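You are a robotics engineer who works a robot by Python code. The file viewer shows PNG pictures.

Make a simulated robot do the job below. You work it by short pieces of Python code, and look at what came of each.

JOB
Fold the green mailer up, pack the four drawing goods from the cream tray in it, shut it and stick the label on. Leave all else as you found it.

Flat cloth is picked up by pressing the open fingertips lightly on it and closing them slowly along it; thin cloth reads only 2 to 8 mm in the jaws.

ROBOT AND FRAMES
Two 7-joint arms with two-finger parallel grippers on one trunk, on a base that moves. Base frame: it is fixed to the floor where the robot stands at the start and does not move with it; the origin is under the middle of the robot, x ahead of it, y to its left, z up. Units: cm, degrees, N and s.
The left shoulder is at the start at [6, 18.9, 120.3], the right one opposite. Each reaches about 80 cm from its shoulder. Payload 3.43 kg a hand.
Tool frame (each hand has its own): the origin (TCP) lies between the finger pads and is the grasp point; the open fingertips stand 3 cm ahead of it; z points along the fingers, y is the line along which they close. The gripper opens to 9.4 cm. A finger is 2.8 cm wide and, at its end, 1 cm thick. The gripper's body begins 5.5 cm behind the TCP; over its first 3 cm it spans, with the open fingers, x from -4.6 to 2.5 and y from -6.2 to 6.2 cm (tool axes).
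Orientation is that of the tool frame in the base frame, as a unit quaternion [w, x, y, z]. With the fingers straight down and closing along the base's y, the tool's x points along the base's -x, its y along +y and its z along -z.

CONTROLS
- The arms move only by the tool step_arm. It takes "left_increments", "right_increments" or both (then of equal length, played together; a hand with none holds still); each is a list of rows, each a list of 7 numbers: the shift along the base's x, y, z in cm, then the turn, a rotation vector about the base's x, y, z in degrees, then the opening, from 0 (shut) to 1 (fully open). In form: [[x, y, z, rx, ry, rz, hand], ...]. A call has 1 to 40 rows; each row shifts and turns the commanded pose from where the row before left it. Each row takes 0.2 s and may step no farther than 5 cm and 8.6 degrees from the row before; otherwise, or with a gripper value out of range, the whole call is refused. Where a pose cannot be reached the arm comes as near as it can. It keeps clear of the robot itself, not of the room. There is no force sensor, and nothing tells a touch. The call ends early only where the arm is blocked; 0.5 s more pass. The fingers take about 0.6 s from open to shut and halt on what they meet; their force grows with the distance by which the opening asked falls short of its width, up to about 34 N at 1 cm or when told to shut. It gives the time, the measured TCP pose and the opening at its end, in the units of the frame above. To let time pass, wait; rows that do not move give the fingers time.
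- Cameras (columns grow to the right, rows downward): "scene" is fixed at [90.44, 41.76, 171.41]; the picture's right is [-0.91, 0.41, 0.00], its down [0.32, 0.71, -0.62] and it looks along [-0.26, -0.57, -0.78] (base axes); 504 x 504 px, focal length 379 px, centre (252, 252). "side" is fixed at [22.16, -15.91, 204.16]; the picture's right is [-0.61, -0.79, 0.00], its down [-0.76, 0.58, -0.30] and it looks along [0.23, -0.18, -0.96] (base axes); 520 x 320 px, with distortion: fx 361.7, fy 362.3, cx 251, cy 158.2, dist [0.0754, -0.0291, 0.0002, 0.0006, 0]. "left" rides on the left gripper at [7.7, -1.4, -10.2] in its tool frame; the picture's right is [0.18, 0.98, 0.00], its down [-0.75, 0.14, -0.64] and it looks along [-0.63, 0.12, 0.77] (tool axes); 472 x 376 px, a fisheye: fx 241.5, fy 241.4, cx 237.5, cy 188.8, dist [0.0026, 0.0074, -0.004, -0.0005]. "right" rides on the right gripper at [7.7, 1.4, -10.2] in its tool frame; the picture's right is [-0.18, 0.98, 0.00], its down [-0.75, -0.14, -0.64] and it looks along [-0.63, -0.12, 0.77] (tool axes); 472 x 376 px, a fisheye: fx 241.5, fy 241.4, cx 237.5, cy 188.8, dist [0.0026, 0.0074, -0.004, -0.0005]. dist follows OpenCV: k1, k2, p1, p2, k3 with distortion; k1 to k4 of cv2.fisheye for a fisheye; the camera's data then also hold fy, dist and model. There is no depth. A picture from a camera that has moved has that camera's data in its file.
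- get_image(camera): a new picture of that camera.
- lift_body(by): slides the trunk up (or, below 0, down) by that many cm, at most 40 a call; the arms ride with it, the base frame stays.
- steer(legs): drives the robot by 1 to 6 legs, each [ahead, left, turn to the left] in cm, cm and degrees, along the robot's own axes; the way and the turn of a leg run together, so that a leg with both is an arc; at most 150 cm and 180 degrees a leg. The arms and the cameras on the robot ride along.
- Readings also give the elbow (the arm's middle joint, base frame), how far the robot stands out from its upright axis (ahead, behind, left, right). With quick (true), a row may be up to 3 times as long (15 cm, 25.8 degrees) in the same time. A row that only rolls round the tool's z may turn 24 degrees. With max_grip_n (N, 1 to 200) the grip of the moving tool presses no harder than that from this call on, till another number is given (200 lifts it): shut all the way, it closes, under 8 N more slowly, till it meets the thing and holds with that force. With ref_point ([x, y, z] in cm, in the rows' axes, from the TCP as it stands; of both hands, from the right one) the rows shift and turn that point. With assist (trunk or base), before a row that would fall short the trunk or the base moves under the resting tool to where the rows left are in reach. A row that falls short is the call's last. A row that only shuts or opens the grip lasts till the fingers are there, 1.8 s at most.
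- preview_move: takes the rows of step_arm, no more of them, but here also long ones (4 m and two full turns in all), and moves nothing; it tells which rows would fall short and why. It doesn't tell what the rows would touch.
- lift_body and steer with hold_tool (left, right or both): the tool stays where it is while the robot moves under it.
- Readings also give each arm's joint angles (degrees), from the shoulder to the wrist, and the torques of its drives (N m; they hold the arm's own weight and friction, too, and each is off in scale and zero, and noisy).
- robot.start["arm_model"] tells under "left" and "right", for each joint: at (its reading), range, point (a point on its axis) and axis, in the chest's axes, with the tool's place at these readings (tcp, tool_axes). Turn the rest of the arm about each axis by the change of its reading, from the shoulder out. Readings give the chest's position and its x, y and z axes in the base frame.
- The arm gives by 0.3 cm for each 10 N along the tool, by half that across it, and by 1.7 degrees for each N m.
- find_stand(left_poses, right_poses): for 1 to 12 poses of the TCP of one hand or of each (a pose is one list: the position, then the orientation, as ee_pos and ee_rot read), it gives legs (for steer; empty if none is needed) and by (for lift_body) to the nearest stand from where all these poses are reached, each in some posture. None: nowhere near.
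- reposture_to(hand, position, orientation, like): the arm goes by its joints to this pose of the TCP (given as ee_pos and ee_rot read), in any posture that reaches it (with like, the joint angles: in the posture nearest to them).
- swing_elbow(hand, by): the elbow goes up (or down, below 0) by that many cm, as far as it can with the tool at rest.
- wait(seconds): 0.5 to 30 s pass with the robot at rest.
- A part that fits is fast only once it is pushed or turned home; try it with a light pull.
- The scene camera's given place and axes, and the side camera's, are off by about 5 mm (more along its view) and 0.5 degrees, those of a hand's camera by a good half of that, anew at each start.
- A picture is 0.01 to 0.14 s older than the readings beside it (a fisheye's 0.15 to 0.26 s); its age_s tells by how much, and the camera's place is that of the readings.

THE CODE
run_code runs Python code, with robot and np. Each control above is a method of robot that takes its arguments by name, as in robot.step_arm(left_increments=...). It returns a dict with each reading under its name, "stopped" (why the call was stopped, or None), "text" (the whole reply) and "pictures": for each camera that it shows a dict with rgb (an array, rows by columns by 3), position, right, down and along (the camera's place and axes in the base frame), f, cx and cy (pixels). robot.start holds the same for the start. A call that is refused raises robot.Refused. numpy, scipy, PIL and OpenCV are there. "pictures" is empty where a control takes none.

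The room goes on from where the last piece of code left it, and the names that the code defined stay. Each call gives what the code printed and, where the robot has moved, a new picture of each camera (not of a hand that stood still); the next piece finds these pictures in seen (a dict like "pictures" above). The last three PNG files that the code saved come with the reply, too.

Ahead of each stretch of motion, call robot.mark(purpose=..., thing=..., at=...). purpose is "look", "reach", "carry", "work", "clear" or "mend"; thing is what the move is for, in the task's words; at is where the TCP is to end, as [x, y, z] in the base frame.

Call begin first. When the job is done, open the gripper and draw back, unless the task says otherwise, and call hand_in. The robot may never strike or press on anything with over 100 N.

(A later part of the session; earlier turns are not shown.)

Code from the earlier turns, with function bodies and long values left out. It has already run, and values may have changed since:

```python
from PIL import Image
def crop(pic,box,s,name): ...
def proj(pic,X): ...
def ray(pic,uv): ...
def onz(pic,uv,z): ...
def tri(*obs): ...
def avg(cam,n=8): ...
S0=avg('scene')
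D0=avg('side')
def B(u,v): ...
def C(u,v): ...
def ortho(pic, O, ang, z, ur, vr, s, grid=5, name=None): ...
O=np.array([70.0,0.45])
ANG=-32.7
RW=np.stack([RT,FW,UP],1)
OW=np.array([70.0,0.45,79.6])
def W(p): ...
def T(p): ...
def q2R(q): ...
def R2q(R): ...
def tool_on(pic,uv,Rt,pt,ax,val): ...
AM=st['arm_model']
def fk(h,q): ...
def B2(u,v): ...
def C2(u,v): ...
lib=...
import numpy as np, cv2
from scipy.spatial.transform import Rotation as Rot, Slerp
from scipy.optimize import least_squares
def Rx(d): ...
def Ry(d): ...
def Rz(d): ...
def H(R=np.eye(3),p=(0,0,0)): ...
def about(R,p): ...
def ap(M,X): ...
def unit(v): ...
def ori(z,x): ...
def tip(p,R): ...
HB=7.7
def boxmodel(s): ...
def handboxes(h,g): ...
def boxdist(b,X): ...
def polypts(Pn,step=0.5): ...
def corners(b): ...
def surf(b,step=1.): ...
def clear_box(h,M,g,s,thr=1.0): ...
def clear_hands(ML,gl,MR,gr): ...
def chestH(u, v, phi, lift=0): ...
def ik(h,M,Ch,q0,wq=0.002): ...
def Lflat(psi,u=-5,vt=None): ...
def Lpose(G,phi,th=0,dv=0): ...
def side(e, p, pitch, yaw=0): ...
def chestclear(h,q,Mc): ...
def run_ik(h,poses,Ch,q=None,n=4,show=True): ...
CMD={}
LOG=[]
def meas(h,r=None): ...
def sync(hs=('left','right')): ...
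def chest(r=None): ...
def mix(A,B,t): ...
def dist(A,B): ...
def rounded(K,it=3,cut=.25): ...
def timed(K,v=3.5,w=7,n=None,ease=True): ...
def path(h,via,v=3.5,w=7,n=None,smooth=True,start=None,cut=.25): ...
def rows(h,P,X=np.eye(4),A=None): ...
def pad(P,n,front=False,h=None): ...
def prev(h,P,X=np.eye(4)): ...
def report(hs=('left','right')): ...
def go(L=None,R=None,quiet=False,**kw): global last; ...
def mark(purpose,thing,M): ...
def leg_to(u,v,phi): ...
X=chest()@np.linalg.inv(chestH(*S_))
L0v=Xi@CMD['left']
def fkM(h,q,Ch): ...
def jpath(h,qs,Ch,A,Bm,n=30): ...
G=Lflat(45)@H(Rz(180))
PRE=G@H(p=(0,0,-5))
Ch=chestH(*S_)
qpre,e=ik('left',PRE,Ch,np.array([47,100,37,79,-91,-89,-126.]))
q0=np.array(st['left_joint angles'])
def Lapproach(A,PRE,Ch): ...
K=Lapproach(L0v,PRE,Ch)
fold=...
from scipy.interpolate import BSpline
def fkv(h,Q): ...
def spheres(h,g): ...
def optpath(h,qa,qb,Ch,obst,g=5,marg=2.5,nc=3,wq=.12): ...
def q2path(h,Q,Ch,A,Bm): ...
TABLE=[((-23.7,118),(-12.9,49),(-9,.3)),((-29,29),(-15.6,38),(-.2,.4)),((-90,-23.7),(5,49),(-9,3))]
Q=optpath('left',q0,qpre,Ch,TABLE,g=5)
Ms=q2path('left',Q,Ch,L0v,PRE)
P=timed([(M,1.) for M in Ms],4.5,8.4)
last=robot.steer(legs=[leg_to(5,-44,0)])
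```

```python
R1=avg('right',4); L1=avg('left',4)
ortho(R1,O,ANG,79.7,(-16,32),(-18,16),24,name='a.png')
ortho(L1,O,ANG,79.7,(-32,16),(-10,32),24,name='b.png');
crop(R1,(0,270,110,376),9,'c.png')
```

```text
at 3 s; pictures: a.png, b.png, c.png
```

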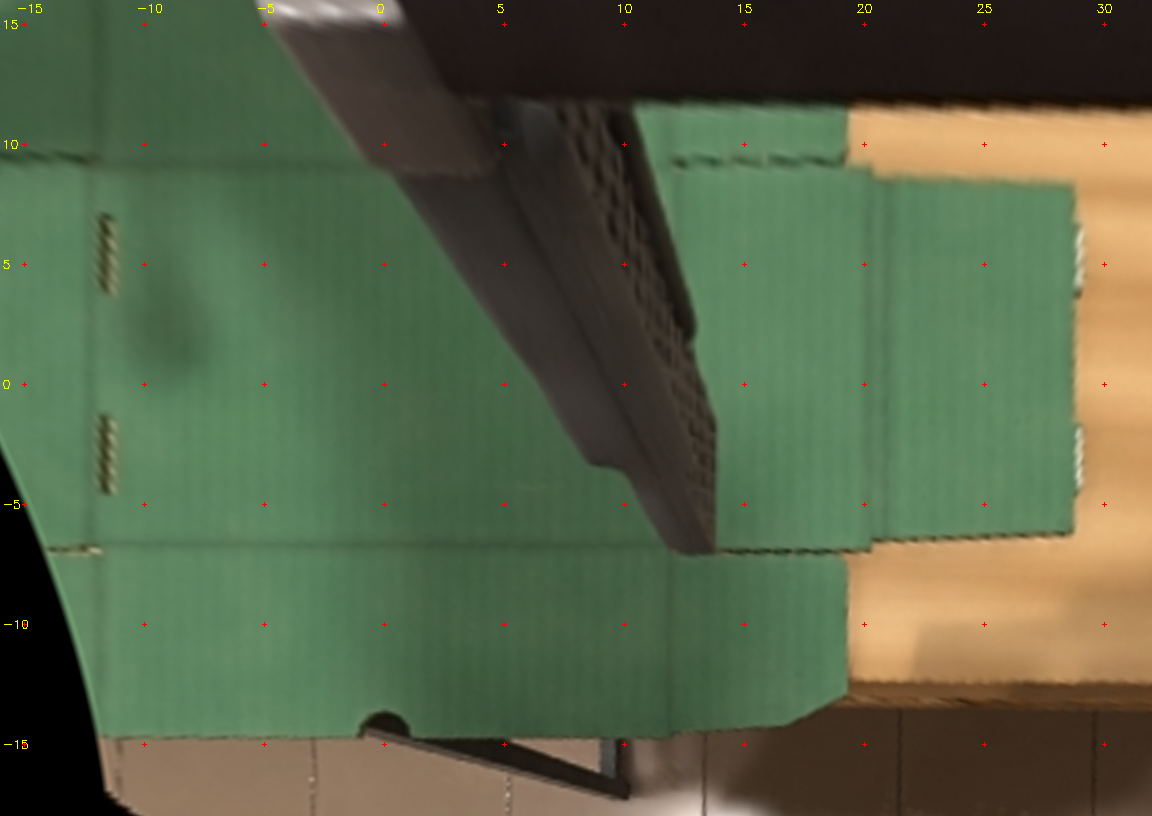

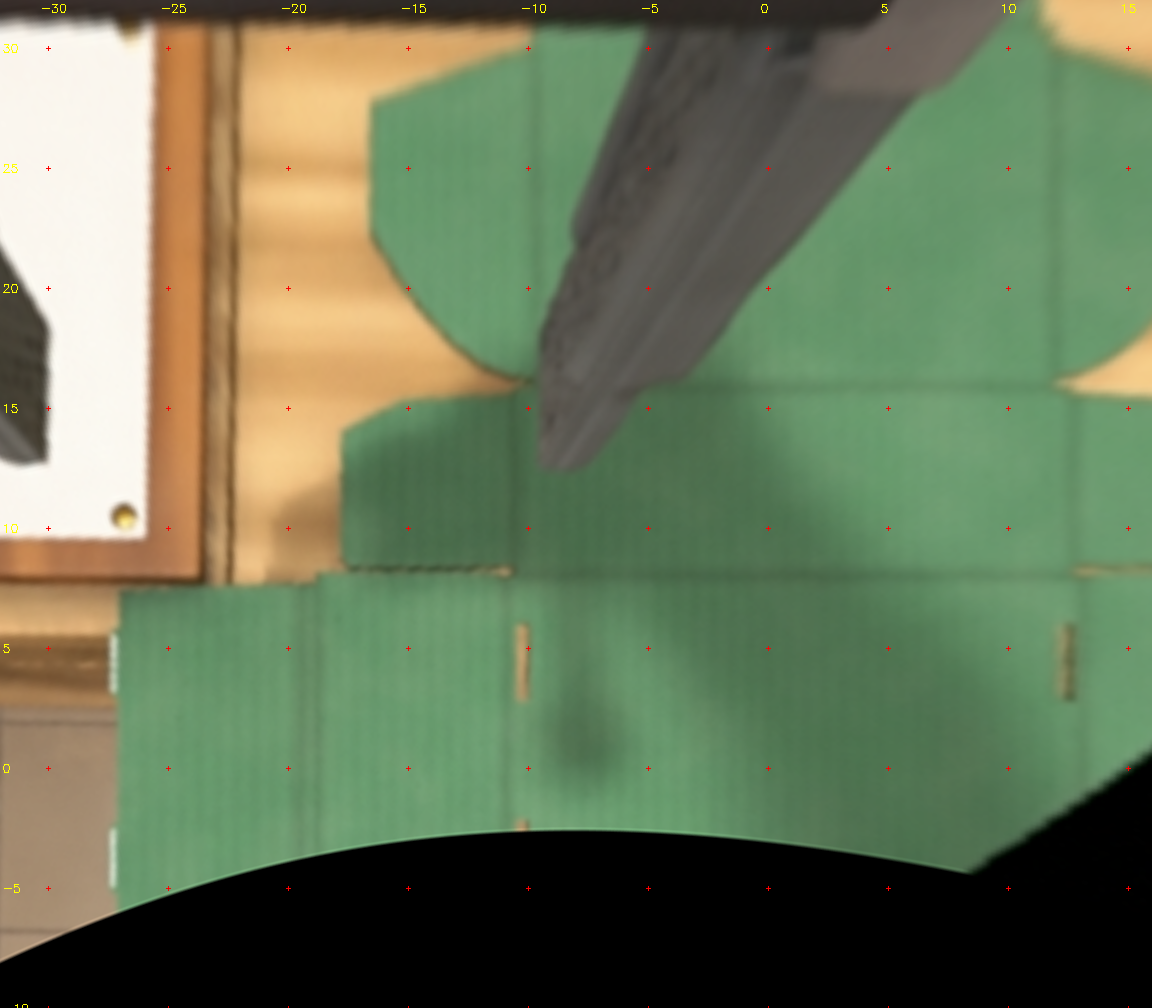

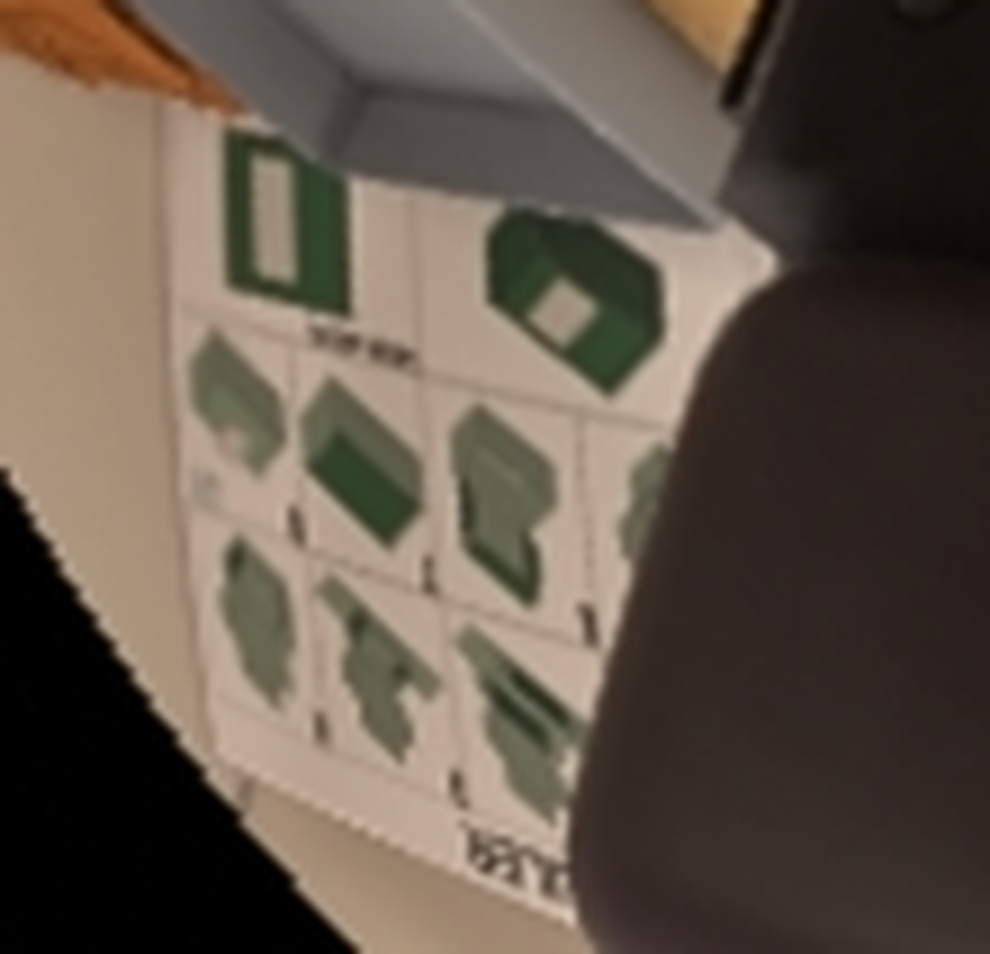

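```python
from scipy.ndimage import map_coordinates, gaussian_filter1d
def crease(pic,axis,c,lo,hi,z=0.1,win=0.9,guess=0):
    g=pic['rgb'][...,1].astype(float); s=np.arange(-win-.5,win+.5,.02)+c+guess; t=np.linspace(lo,hi,25)
    S,Tt=np.meshgrid(s,t); P=np.stack([S,Tt,S*0+z] if axis=='u' else [Tt,S,S*0+z],-1)
    uv=proj(pic,W(P.reshape(-1,3))); pr=map_coordinates(g,[uv[:,1],uv[:,0]],order=3).reshape(S.shape).mean(0)
    d=gaussian_filter1d(pr,6,order=2); k=25+np.argmax(d[25:-25]); m=(lo+hi)/2
    p=[s[k],m,z] if axis=='u' else [m,s[k],z]
    return s[k],proj(pic,W(p))[0],d[k]*100
obs=[]
names={'vF':('v',-7.7),'vB':('v',7.7),'vL':('v',15.6),'vT':('v',30.7),'uR':('u',11.85),'uL':('u',-11.85),'wR':('u',10.75),'wL':('u',-10.75),'eR':('u',11.55),'eL':('u',-11.55)}
def addobs(cn,pic,nm,segs,guess=0):
    ax,c=names[nm]
    for lo,hi in segs:
        s,uv,q=crease(pic,ax,c,lo,hi,guess=guess,win=.6); obs.append((cn,pic,nm,uv)); print(cn,nm,(lo,hi),round(s,2),round(q,1),end=' | ')
    print()
for cn,pic in (('scene',S0),('side',D0)):
    for nm in ('vF','vB','vL','vT'): addobs(cn,pic,nm,[(-9,-2),(2,9)])
    for nm in ('uR','uL'): addobs(cn,pic,nm,[(-1.8,1.8)])
    for nm in ('wR','wL'): addobs(cn,pic,nm,[(18,23),(23,28)])
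    for nm in ('eR','eL'): addobs(cn,pic,nm,[(-14,-9),(9,14)])
addobs('right',R1,'vF',[(-10,-5),(-3,2),(5,10)],1.0); addobs('right',R1,'vB',[(-10,-5),(-5,-2)],1.5); addobs('right',R1,'uL',[(-.5,3)],-.4); addobs('right',R1,'eR',[(-13,-8)],.35); addobs('right',R1,'eL',[(10.5,14)],-.4)
addobs('left',L1,'vB',[(-9,-4),(-2,3),(6,11)],.35); addobs('left',L1,'vL',[(-2,3),(6,11)],.35); addobs('left',L1,'uL',[(-1.5,2)],1); addobs('left',L1,'uR',[(-1.5,2)],1.2)
addobs('left',L1,'wL',[(20,24),(25,29)],1); addobs('left',L1,'wR',[(18,22),(23,28)],1.2); addobs('left',L1,'eL',[(9,14)],1); addobs('left',L1,'eR',[(9,14)],1.2)
cams=['scene','side','left','right']
def corr(pic,x):
    p=dict(pic); A=np.stack([pic['right'],pic['down'],pic['along']],1); U,_,Vt=np.linalg.svd(A); A=U@Vt
    p['position']=pic['position']+A@x[:3]; A2=A@Rot.from_rotvec(np.radians(x[3:6])).as_matrix()
    p['right'],p['down'],p['along']=A2.T; return p
def unpack(x):
    return {c:x[6*i:6*i+6] for i,c in enumerate(cams)},x[24:28],dict(zip(['HB','vL','vT','HU','w','e'],x[28:]))
def resid(x):
    cc,(du,dv,yaw,z),d=unpack(x); out=[]
    val={'vF':-d['HB'],'vB':d['HB'],'vL':d['vL'],'vT':d['vT'],'uR':d['HU'],'uL':-d['HU'],'wR':d['w'],'wL':-d['w'],'eR':d['e'],'eL':-d['e']}
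    for cn,pic,nm,uv in obs:
        p=Rz(-yaw)@(T(onz(corr(pic,cc[cn]),uv,OW[2]+z))-[du,dv,0]); out.append((p[0 if names[nm][0]=='u' else 1]-val[nm])/.05)
    for c in cams: out+=list(cc[c]/(np.array([.3,.3,.6,.3,.3,.3]) if c in('scene','side') else np.array([.18,.18,.3,.18,.18,.18])))
    return np.array(out)
r=least_squares(resid,np.r_[np.zeros(28),7.7,15.6,30.7,11.85,10.75,11.55]); cc,pose,dims=unpack(r.x)
print({k:v.round(2) for k,v in cc.items()},pose.round(2),{k:round(v,2) for k,v in dims.items()}); print(r.fun.round(1))
print('sd',np.sqrt(np.diag(np.linalg.inv(r.jac.T@r.jac)))[24:].round(2))
```

```text
scene vF (-9, -2) -7.78 10.8 | scene vF (2, 9) -7.76 10.3 | 
scene vB (-9, -2) 7.68 8.6 | scene vB (2, 9) 7.72 8.3 | 
scene vL (-9, -2) 15.56 7.8 | scene vL (2, 9) 15.6 8.1 | 
scene vT (-9, -2) 30.68 9.7 | scene vT (2, 9) 30.68 9.3 | 
scene uR (-1.8, 1.8) 11.97 8.4 | 
scene uL (-1.8, 1.8) -12.01 12.2 | 
scene wR (18, 23) 10.73 7.6 | scene wR (23, 28) 10.73 7.7 | 
scene wL (18, 23) -10.87 7.7 | scene wL (23, 28) -10.91 7.0 | 
scene eR (-14, -9) 11.73 8.3 | scene eR (9, 14) 11.49 5.4 | 
scene eL (-14, -9) -11.57 9.2 | scene eL (9, 14) -11.77 12.2 | 
side vF (-9, -2) -7.52 3.5 | side vF (2, 9) -7.52 3.2 | 
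side vB (-9, -2) 7.8 2.7 | side vB (2, 9) 7.78 2.9 | 
side vL (-9, -2) 15.58 2.3 | side vL (2, 9) 15.64 2.2 | 
side vT (-9, -2) 30.6 2.8 | side vT (2, 9) 30.54 2.3 | 
side uR (-1.8, 1.8) 11.75 2.1 | 
side uL (-1.8, 1.8) -11.93 4.6 | 
side wR (18, 23) 10.73 2.6 | side wR (23, 28) 10.67 2.3 | 
side wL (18, 23) -10.67 2.9 | side wL (23, 28) -10.75 2.2 | 
side eR (-14, -9) 11.51 2.8 | side eR (9, 14) 11.43 3.2 | 
side eL (-14, -9) -11.55 3.1 | side eL (9, 14) -11.61 2.9 | 
right vF (-10, -5) -6.66 8.6 | right vF (-3, 2) -6.68 7.8 | right vF (5, 10) -6.72 6.6 | 
right vB (-10, -5) 9.12 3.4 | right vB (-5, -2) 9.1 3.6 | 
right uL (-0.5, 3) -12.27 6.2 | 
right eR (-13, -8) 11.86 5.8 | 
right eL (10.5, 14) -11.95 3.3 | 
left vB (-9, -4) 8.03 4.3 | left vB (-2, 3) 8.01 4.5 | left vB (6, 11) 8.03 5.5 | 
left vL (-2, 3) 15.85 4.8 | left vL (6, 11) 15.91 4.3 | 
left uL (-1.5, 2) -10.93 7.8 | 
left uR (-1.5, 2) 13.15 2.0 | 
left wL (20, 24) -9.65 4.8 | left wL (25, 29) -9.69 4.4 | 
left wR (18, 22) 11.95 3.2 | left wR (23, 28) 11.95 2.8 | 
left eL (9, 14) -10.61 4.7 | 
left eR (9, 14) 12.67 3.0 | 
{'scene': array([-0.04, -0.26,  1.36,  0.2 , -0.05,  0.27]), 'side': array([ 0.18, -0.13, -0.09,  0.1 ,  0.12,  0.  ]), 'left': array([ 0.15,  0.14, -0.15, -0.09,  0.07, -0.05]), 'right': array([ 0.03, -0.18,  0.02,  0.1 , -0.07, -0.09])} [ 0.61  0.31 -0.04  0.76] {'HB': np.float64(7.62), 'vL': np.float64(15.39), 'vT': np.float64(30.3), 'HU': np.float64(11.81), 'w': np.float64(10.66), 'e': np.float64(11.47)}
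[ 0.1  0.  -0.2  0.2 -0.2  0.2 -0.  -0.3 -0.  -0.5  0.6  1.1  0.4  0.
  0.9 -1.6  0.5 -1.7 -0.3 -0.2 -0.  -0.3 -0.4  1.   0.6 -0.3 -1.6 -0.1
  1.1 -0.1  1.5 -0.2  0.6 -1.2  0.7 -0.8  0.4  0.3 -0.2 -0.  -0.2  0.
  0.4 -0.3 -0.  -0.1  0.6 -1.   0.5 -0.1  1.   1.2  0.3  0.3  0.2 -1.
 -1.7 -0.1 -0.9  2.3  0.7 -0.2  0.9  0.6 -0.4 -0.1  0.3  0.4  0.   0.8
  0.8 -0.5 -0.5  0.4 -0.3  0.2 -1.   0.1  0.5 -0.4 -0.5]
sd [0.13 0.18 0.13 0.25 0.03 0.07 0.13 0.05 0.04 0.05]
at 3 s; pictures: none, as the robot has not moved
```

```python
CC={k:v.copy() for k,v in cc.items()}
OW=W((0.61,0.31,0)); OW[2]=80.15; HT=H(RW,OW); O=OW[:2]; sync()
def cp(cam,n=3): return corr(avg(cam,n),CC[cam])
S0c,D0c,R1c,L1c=corr(S0,CC['scene']),corr(D0,CC['side']),corr(R1,CC['right']),corr(L1,CC['left'])
ortho(R1c,O,ANG,80.35,(8,31),(-17,10),42,grid=1,name='a.png')
ortho(L1c,O,ANG,80.35,(-31,-8),(0,32),36,grid=1,name='b.png');
ortho(S0c,O,ANG,80.35,(-30,30),(-17,40),19,grid=2,name='c.png');
```

```text
at 3 s; pictures: a.png, b.png, c.png
```

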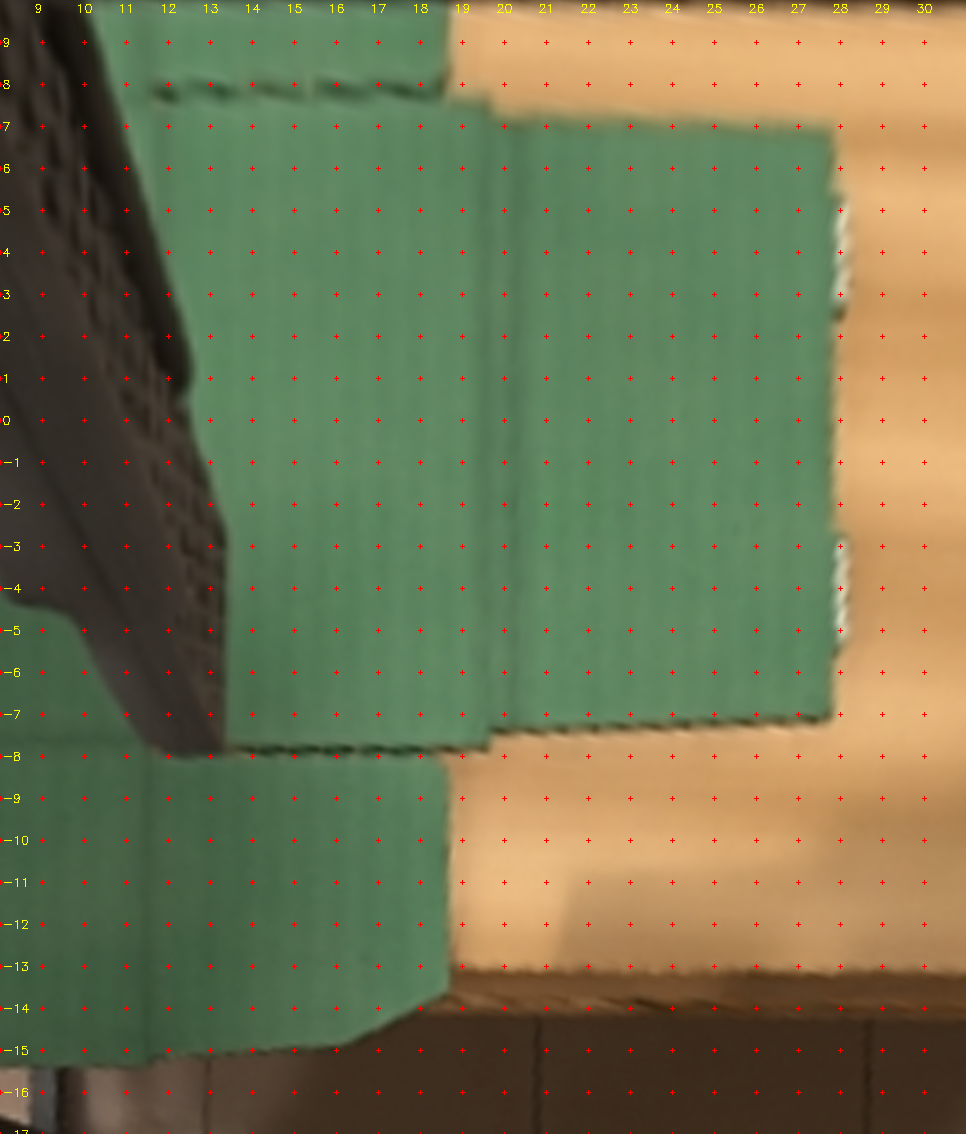

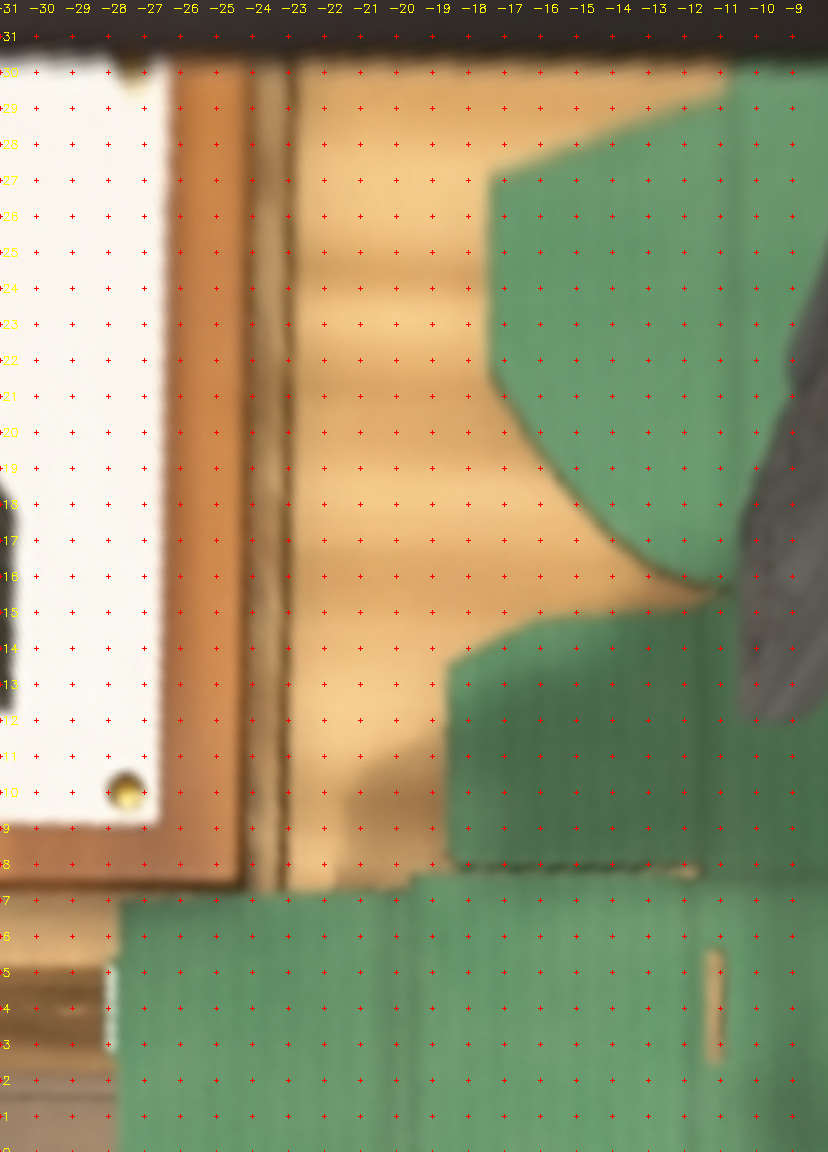

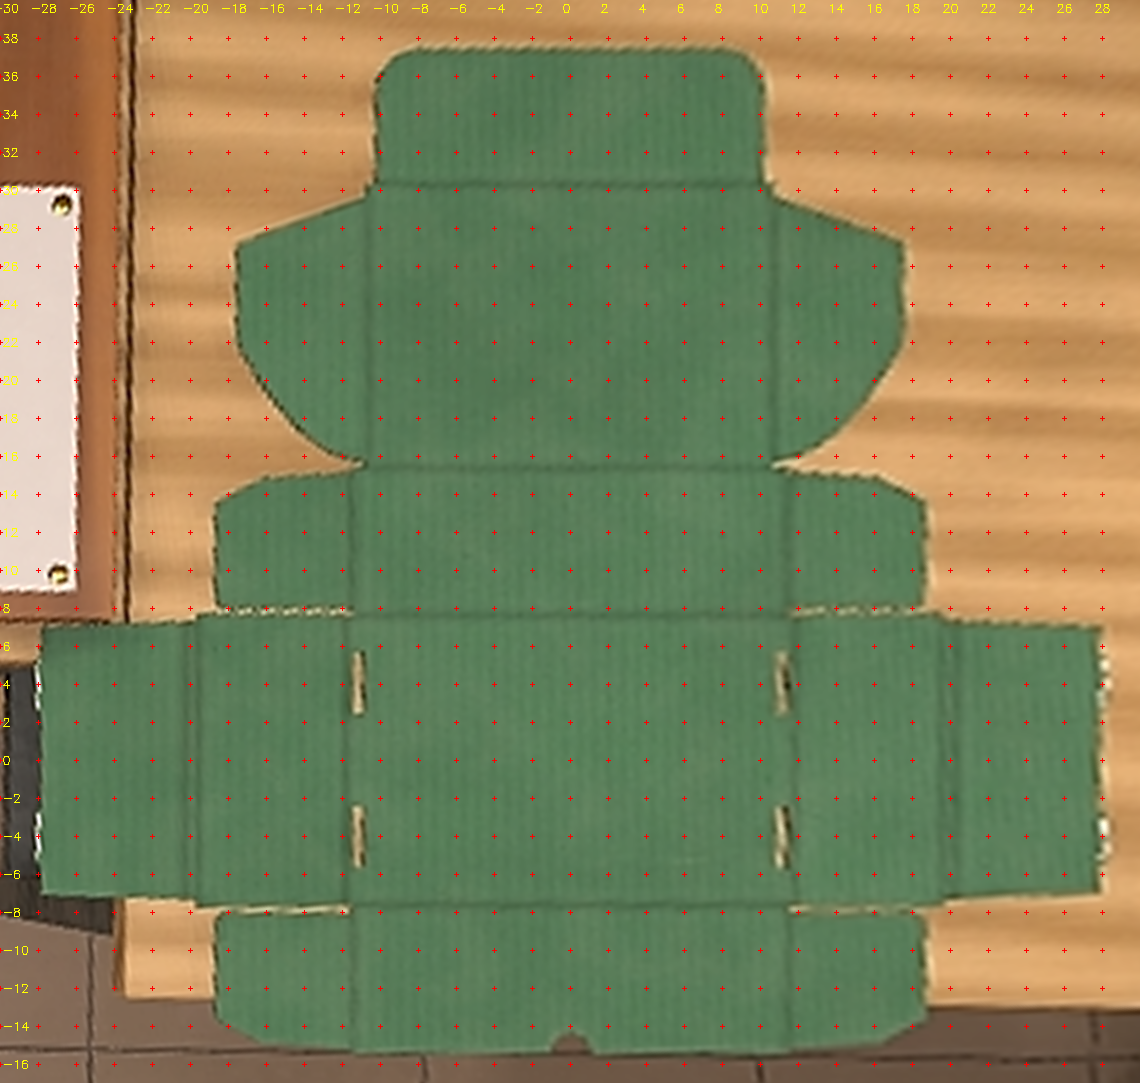

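```python
for a_,b_ in [('HB=7.7; HU=11.85; HW=11.55','HB=7.62; HU=11.81; HW=11.47'),('15.35','15.15'),('15.5','15.35'),('15.6','15.39'),('30.7','30.3'),('10.75','10.66'),('10.35','10.2'),('37.9','37.4'),('37.3','36.8'),('35.9','35.4'),('18.9','18.7'),('13.8','13.6'),('16.3,','16.1,'),('15.1)','14.85)'),('8.1)','7.95)'),('19.85','19.6'),('20.6','20.25'),('28.2','27.8'),('7.15','6.95'),('7.35','7.25'),('17.75','17.5'),('27.6','27.1'),('29.9','29.5'),('22.3','21.7'),('(16.6,20.2)','(16.4,19.7)'),('(15,18.2)','(14.8,17.8)'),('(13,16.6)','(12.9,16.3)'),('15.9)','15.6)'),('-12.8','-12.7')]:
    lib=lib.replace(a_,b_)
exec(lib); open('lib.py','w').write(lib)
def draw(pic,s=None,hands=(),box=None,sc=2.5,name='a.png',only=None,gain=1.):
    im=pic['rgb'] if gain==1 else np.clip(pic['rgb']*float(gain),0,255).astype(np.uint8); box=box or (0,0,im.shape[1],im.shape[0])
    im=np.array(Image.fromarray(im).crop(box).resize((int((box[2]-box[0])*sc),int((box[3]-box[1])*sc)),Image.LANCZOS))
    def line(A,Bq,col):
        X=W(np.linspace(A,Bq,12)); ok=(X-pic['position'])@pic['along']>0.3
        uv=(proj(pic,X)+.5-box[:2])*sc-.5
        if ok.sum()>1: cv2.polylines(im,[(uv[ok]*16).astype(np.int32)],False,col,1,cv2.LINE_AA,4)
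    if s is not None:
        for n,(_,Pn) in boxmodel(s).items():
            if only and n not in only: continue
            for i in range(len(Pn)): line(Pn[i],Pn[(i+1)%len(Pn)],(255,255,0))
    for h,M,g in hands:
        for k,b in handboxes(h,g).items():
            c=ap(M,corners(b))
            for i in range(8):
                for j in (1,2,4):
                    if not i&j: line(c[i],c[i|j],(0,255,255))
    Image.fromarray(im).save(name)
def see(cam): return corr(seen[cam],CC[cam])
G=Lflat(45,-5,-14.0)@H(Rz(180)); G[2,3]=0.25; PRE=G@H(p=(0,0,-4))
Ch=chest(); qpre,e=ik('left',PRE,Ch,qpre)
Q=optpath('left',last['left_joint angles'],qpre,Ch,TABLE,g=5,marg=3)
Ms=q2path('left',Q,Ch,CMD['left'],PRE)
P=timed([(M,1-.68*min(1,1.6*t)) for M,t in zip(Ms,np.linspace(0,1,len(Ms)))],4,8)
for M,g in P[::2]: print(ap(M,(0,0,3)).round(1),clear_box('left',M,g*9.4,{},2))
fold=[G]+[Lpose(G,f,0,-3*max(0,f-45)/45) for f in (20,40,60,75,90)]+[Lpose(G,100,t,-3) for t in (25,50,80,110,80,40)]+[Lpose(G,120,0,-3)]
r=prev('left',P+[(M,0.) for M in fold])
if r.get('every row is in reach') is not None or 'every row is in reach' in r['text']:
    mark('reach','green mailer front wall',G); go(L=P)
    Lp=cp('left'); draw(Lp,{'B':H(p=(0,0,.1))},name='a.png')
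```

```text
clear 1.6 chest 6.7 len 60.9
[-20.2   5.4  14.4] []
[-22.3   0.9  11.9] []
[-26.2  -4.8   8.9] []
[-29.8 -10.9   5.7] []
[-31.9 -17.3   2.2] []
[-31.  -21.6  -0.5] []
[-28.5 -23.3  -1.9] []
[-25.5 -23.7  -2.4] []
[-22.2 -23.3  -2.4] []
[-18.9 -22.4  -1.9] []
[-15.4 -21.1  -1. ] []
[-12.  -19.5  -0. ] []
[ -8.6 -17.4   0.4] [('f-', 'front', 1.6)]
left 39 every row is in reach
left tip [ -7.72 -16.85   0.1 ] err [ 0.1  -0.02 -0.16] 0.2deg open 3.0 q [69, 101, 32, 85, -109, -76, -125]
t 9.0 chest [  4.6 -43.8  40.1] stopped None
at 9 s; pictures: scene, left, side, a.png
```

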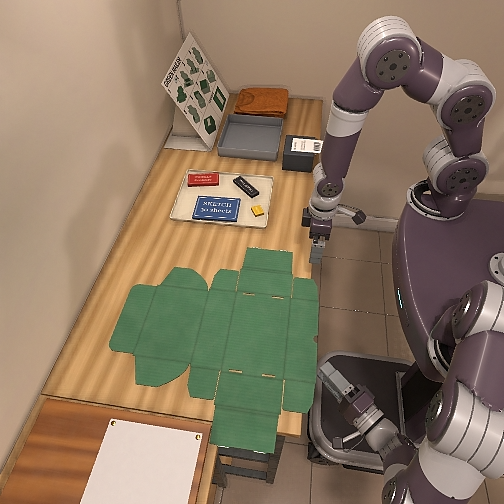

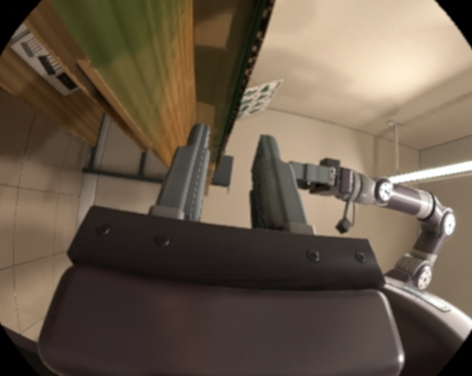

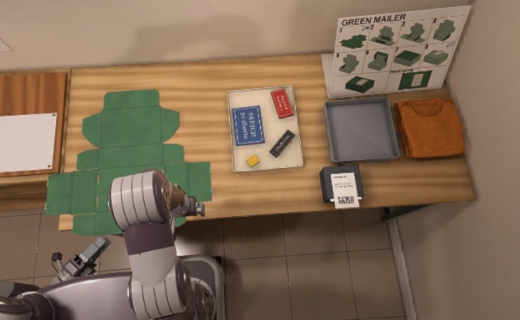

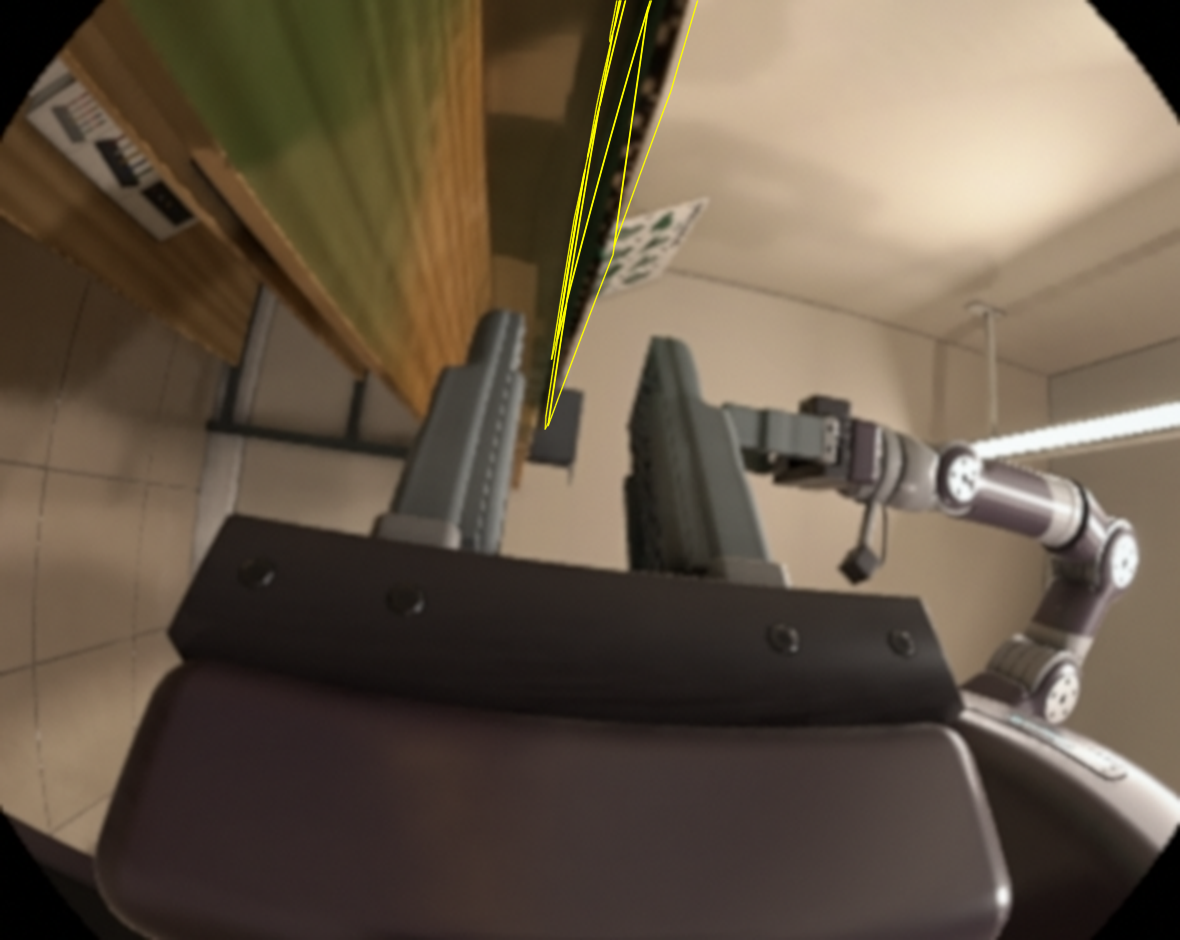

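```python
OW[2]=80.05; HT=H(RW,OW)
for h in CMD: CMD[h]=H(p=(0,0,.1))@CMD[h]
G[2,3]=0.35
P=path('left',[(G,.22)],v=1.5); P+=[(G,0.),(G,0.)]
go(L=P); Gm=meas('left'); print(Gm.round(2))
def Lpose(G,phi,th=0,dv=0,up=0.,du=0):
    Bm=H(p=(du,dv,up))@about(Rx(-th),(0,HB,.1))
    return Bm@about(Rx(-(phi-th)),(0,-HB,.1))@G
G0=G.copy(); G0[2,3]=0.1
P=path('left',[Lpose(G0,f,0,0,.25) for f in np.linspace(5,45,9)],v=2,w=5,smooth=False)
mark('work','green mailer front wall',P[-1][0]); go(L=P)
draw(see('scene'),{'B':H(p=(0,0,.1)),'f':45},box=(180,230,400,470),sc=4.5)
```

```text
left tip [ -4.86 -14.08   0.41] err [ 0.14 -0.08  0.06] 0.3deg open 0.6 q [48, 101, 33, 85, -92, -88, -129]
t 10.9 chest [  4.6 -43.8  40.2] stopped None
[[-7.10e-01 -0.00e+00  7.10e-01 -6.98e+00]
 [ 7.10e-01  0.00e+00  7.10e-01 -1.62e+01]
 [-1.00e-02  1.00e+00 -0.00e+00  4.10e-01]
 [ 0.00e+00  0.00e+00  0.00e+00  1.00e+00]]
left tip [ -4.9  -12.32   4.9 ] err [ 0.1  -0.2   0.03] 0.3deg open 0.6 q [30, 68, 32, 119, -66, -71, -96]
t 13.6 chest [  4.8 -43.8  40.3] stopped None
at 14 s; pictures: scene, left, side, a.png
```

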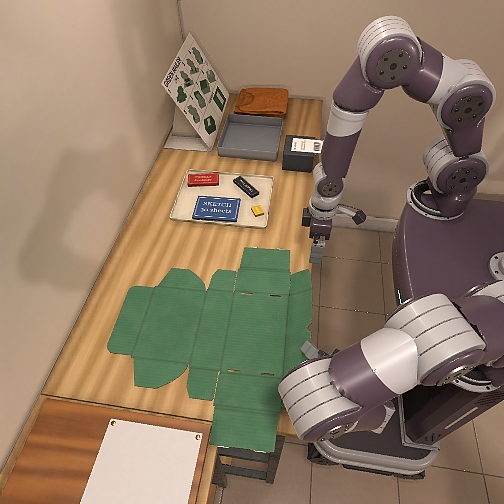

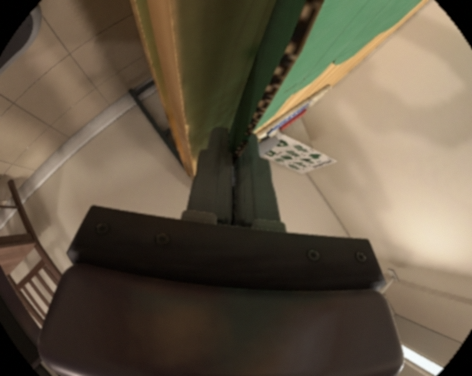

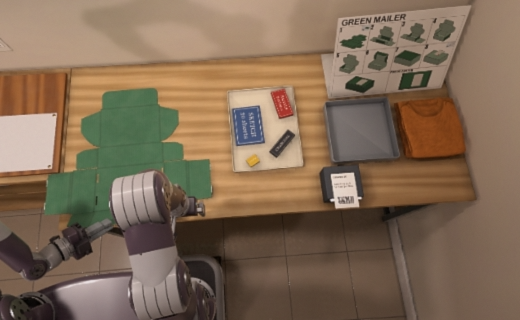

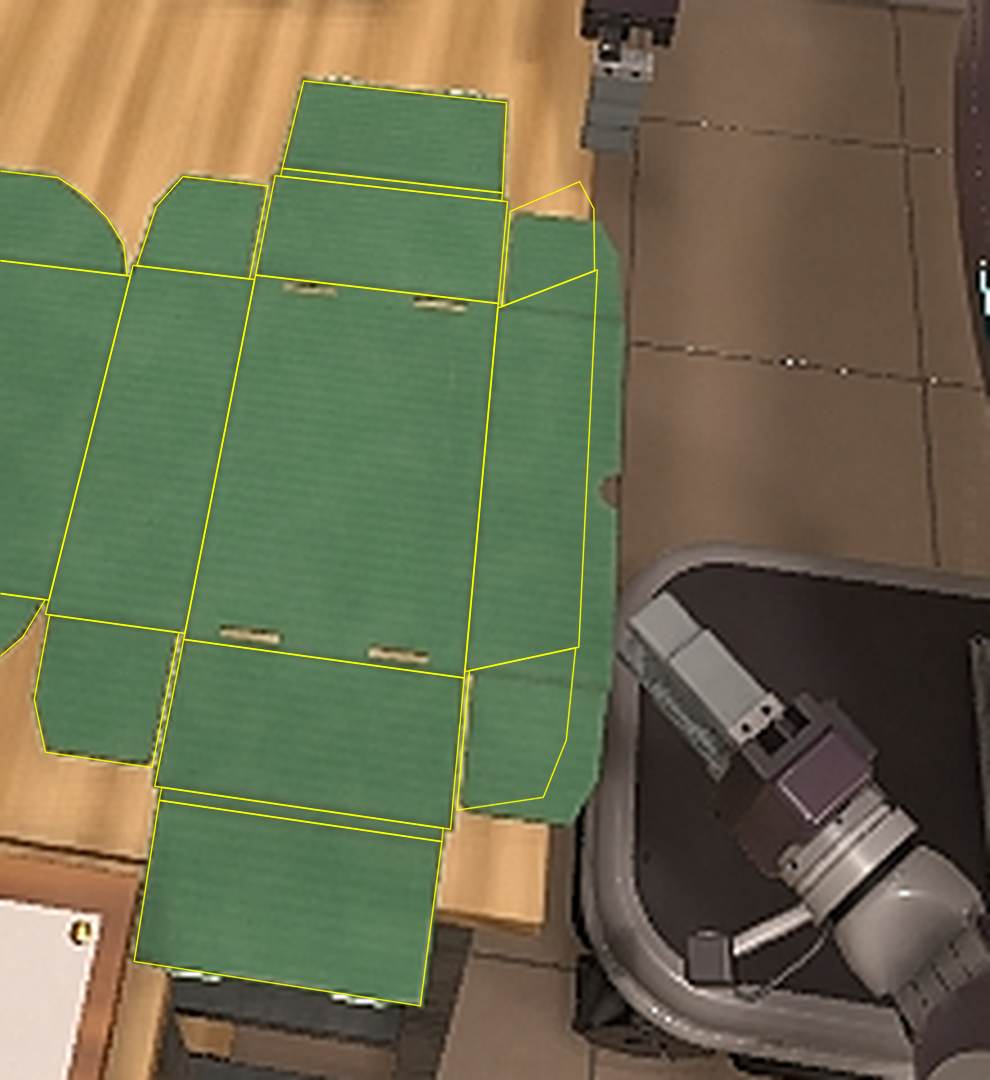

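```python
s={'B':H(p=(0,0,.1)),'f':45}
Sp=cp('scene'); Lp=cp('left'); Rp=cp('right')
draw(Sp,s,box=(180,230,400,470),sc=4.5,name='a.png')
draw(Lp,s,name='b.png',box=(100,0,400,250),sc=4,gain=1.5,only=['front','efL','efR','base'])
draw(Rp,s,name='c.png',box=(172,0,472,260),sc=4)
print([l['left_opening'] for l in LOG])
```

```text
[3.0, 0.6, 0.6]
at 14 s; pictures: a.png, b.png, c.png
```

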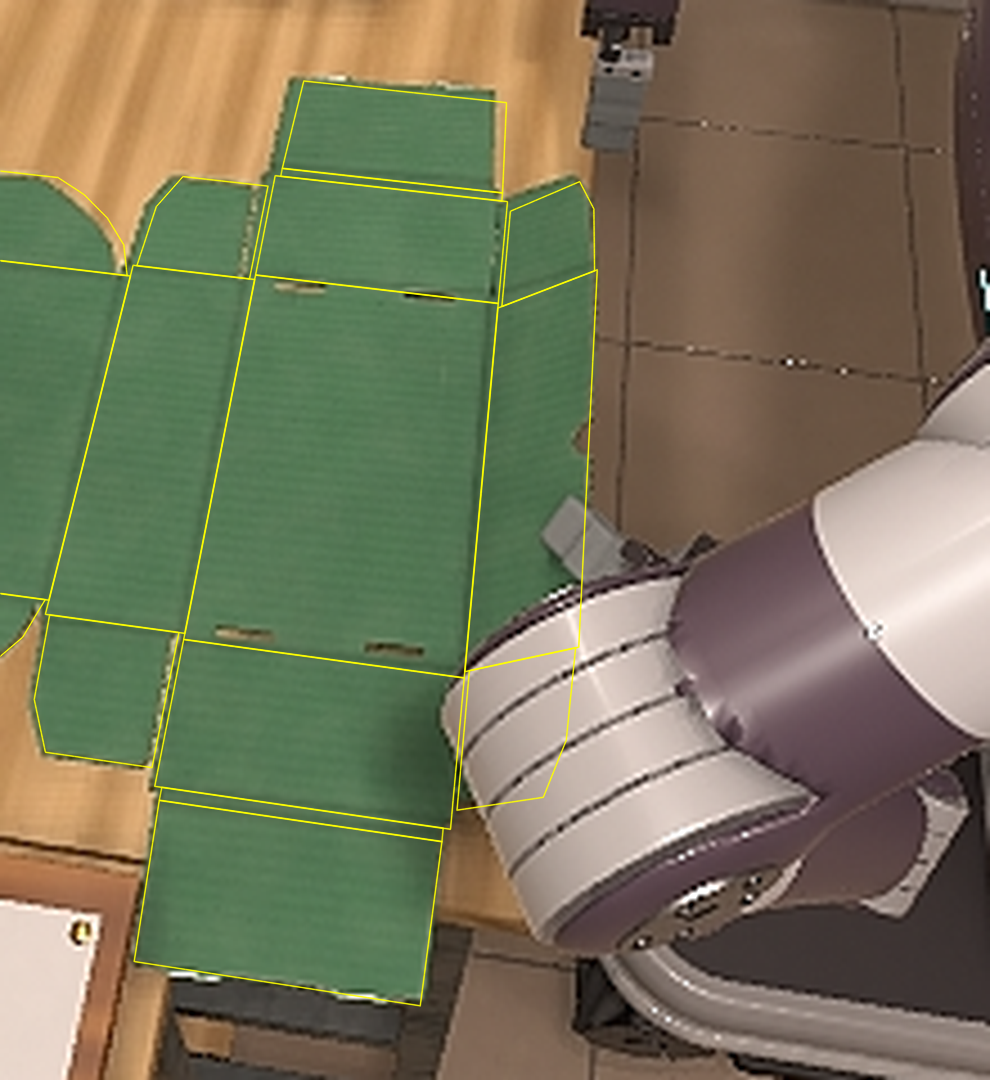

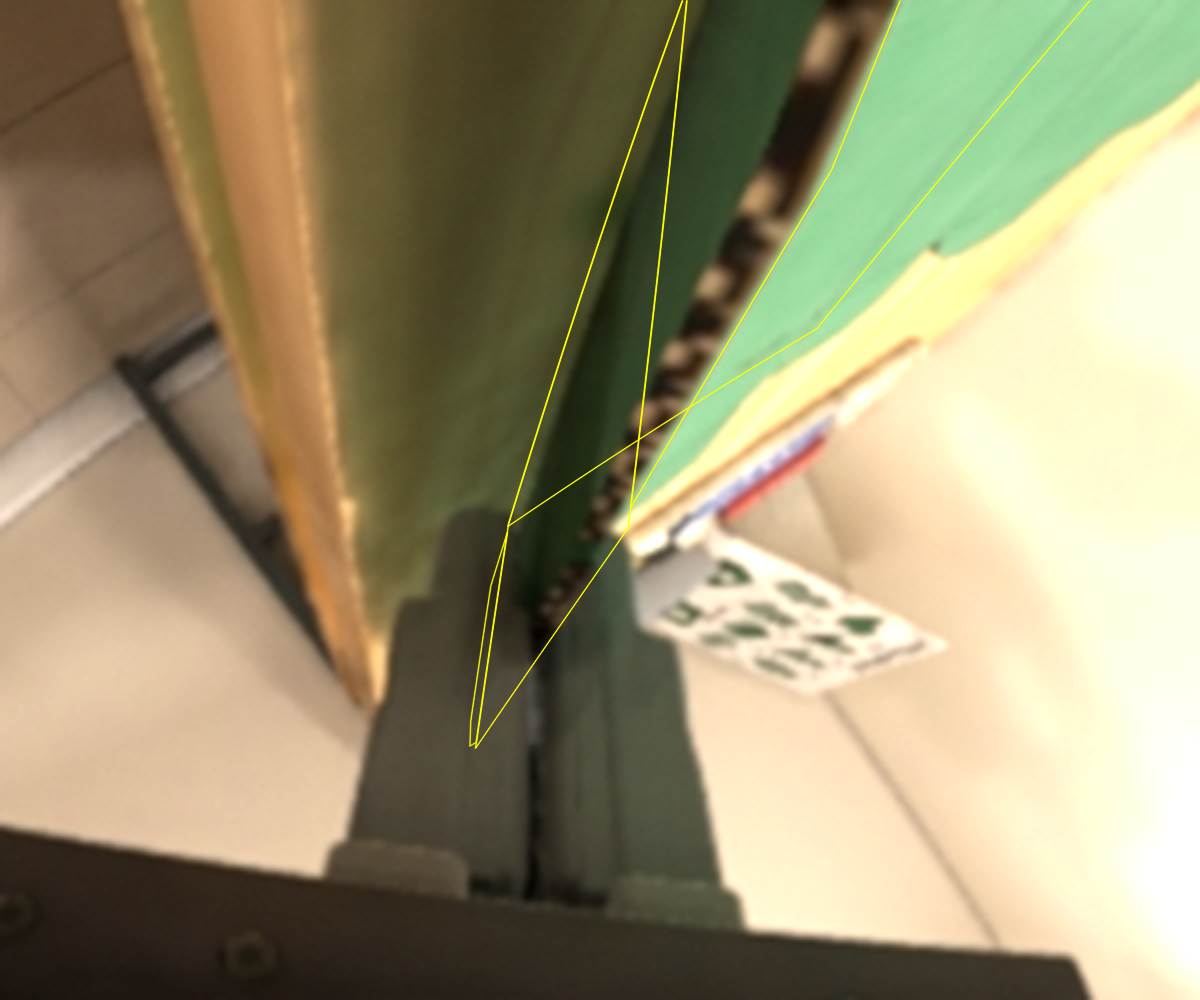

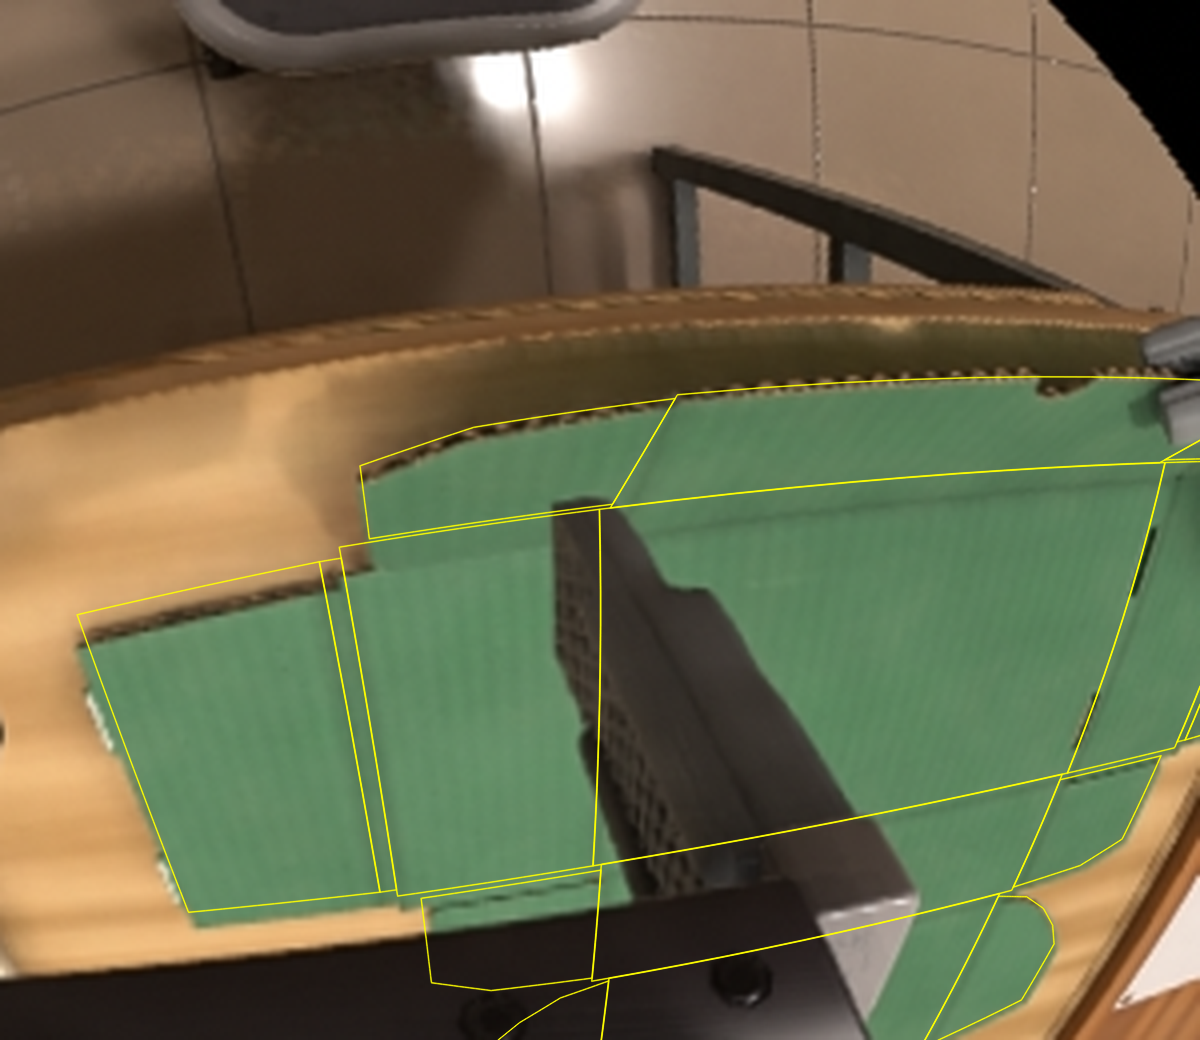

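```python
P=path('left',[Lpose(G0,f,0,-3*min(1,(f-45)/40),.25-.15*(f-45)/50) for f in np.linspace(50,95,10)],v=2,w=5,smooth=False)
mark('work','green mailer front wall',P[-1][0]); go(L=P)
s={'B':H(p=(0,-3,.1)),'f':95}
Rp1=cp('right'); Lp1=cp('left')
go(L=path('left',[(CMD['left'],.5)],n=3))
Rp=cp('right'); Lp=cp('left')
draw(Rp1,s,name='a.png',box=(172,0,472,260),sc=4)
draw(Lp,s,name='b.png',box=(100,0,400,250),sc=4,only=['front','efL','efR','base'])
draw(Rp,s,name='c.png',box=(172,0,472,260),sc=4)
```

```text
left tip [ -5.02 -10.09   6.6 ] err [-0.03 -0.03  0.04] 0.3deg open 0.6 q [16, 62, 5, 121, -102, -43, -4]
t 16.1 chest [  4.8 -43.6  40.1] stopped None
left tip [ -5.1  -10.17   6.58] err [-0.11 -0.1   0.02] 0.2deg open 4.73 q [16, 62, 5, 120, -102, -43, -4]
t 17.5 chest [  4.8 -43.7  40.1] stopped None
at 18 s; pictures: scene, left, side, a.png, b.png, c.png
```

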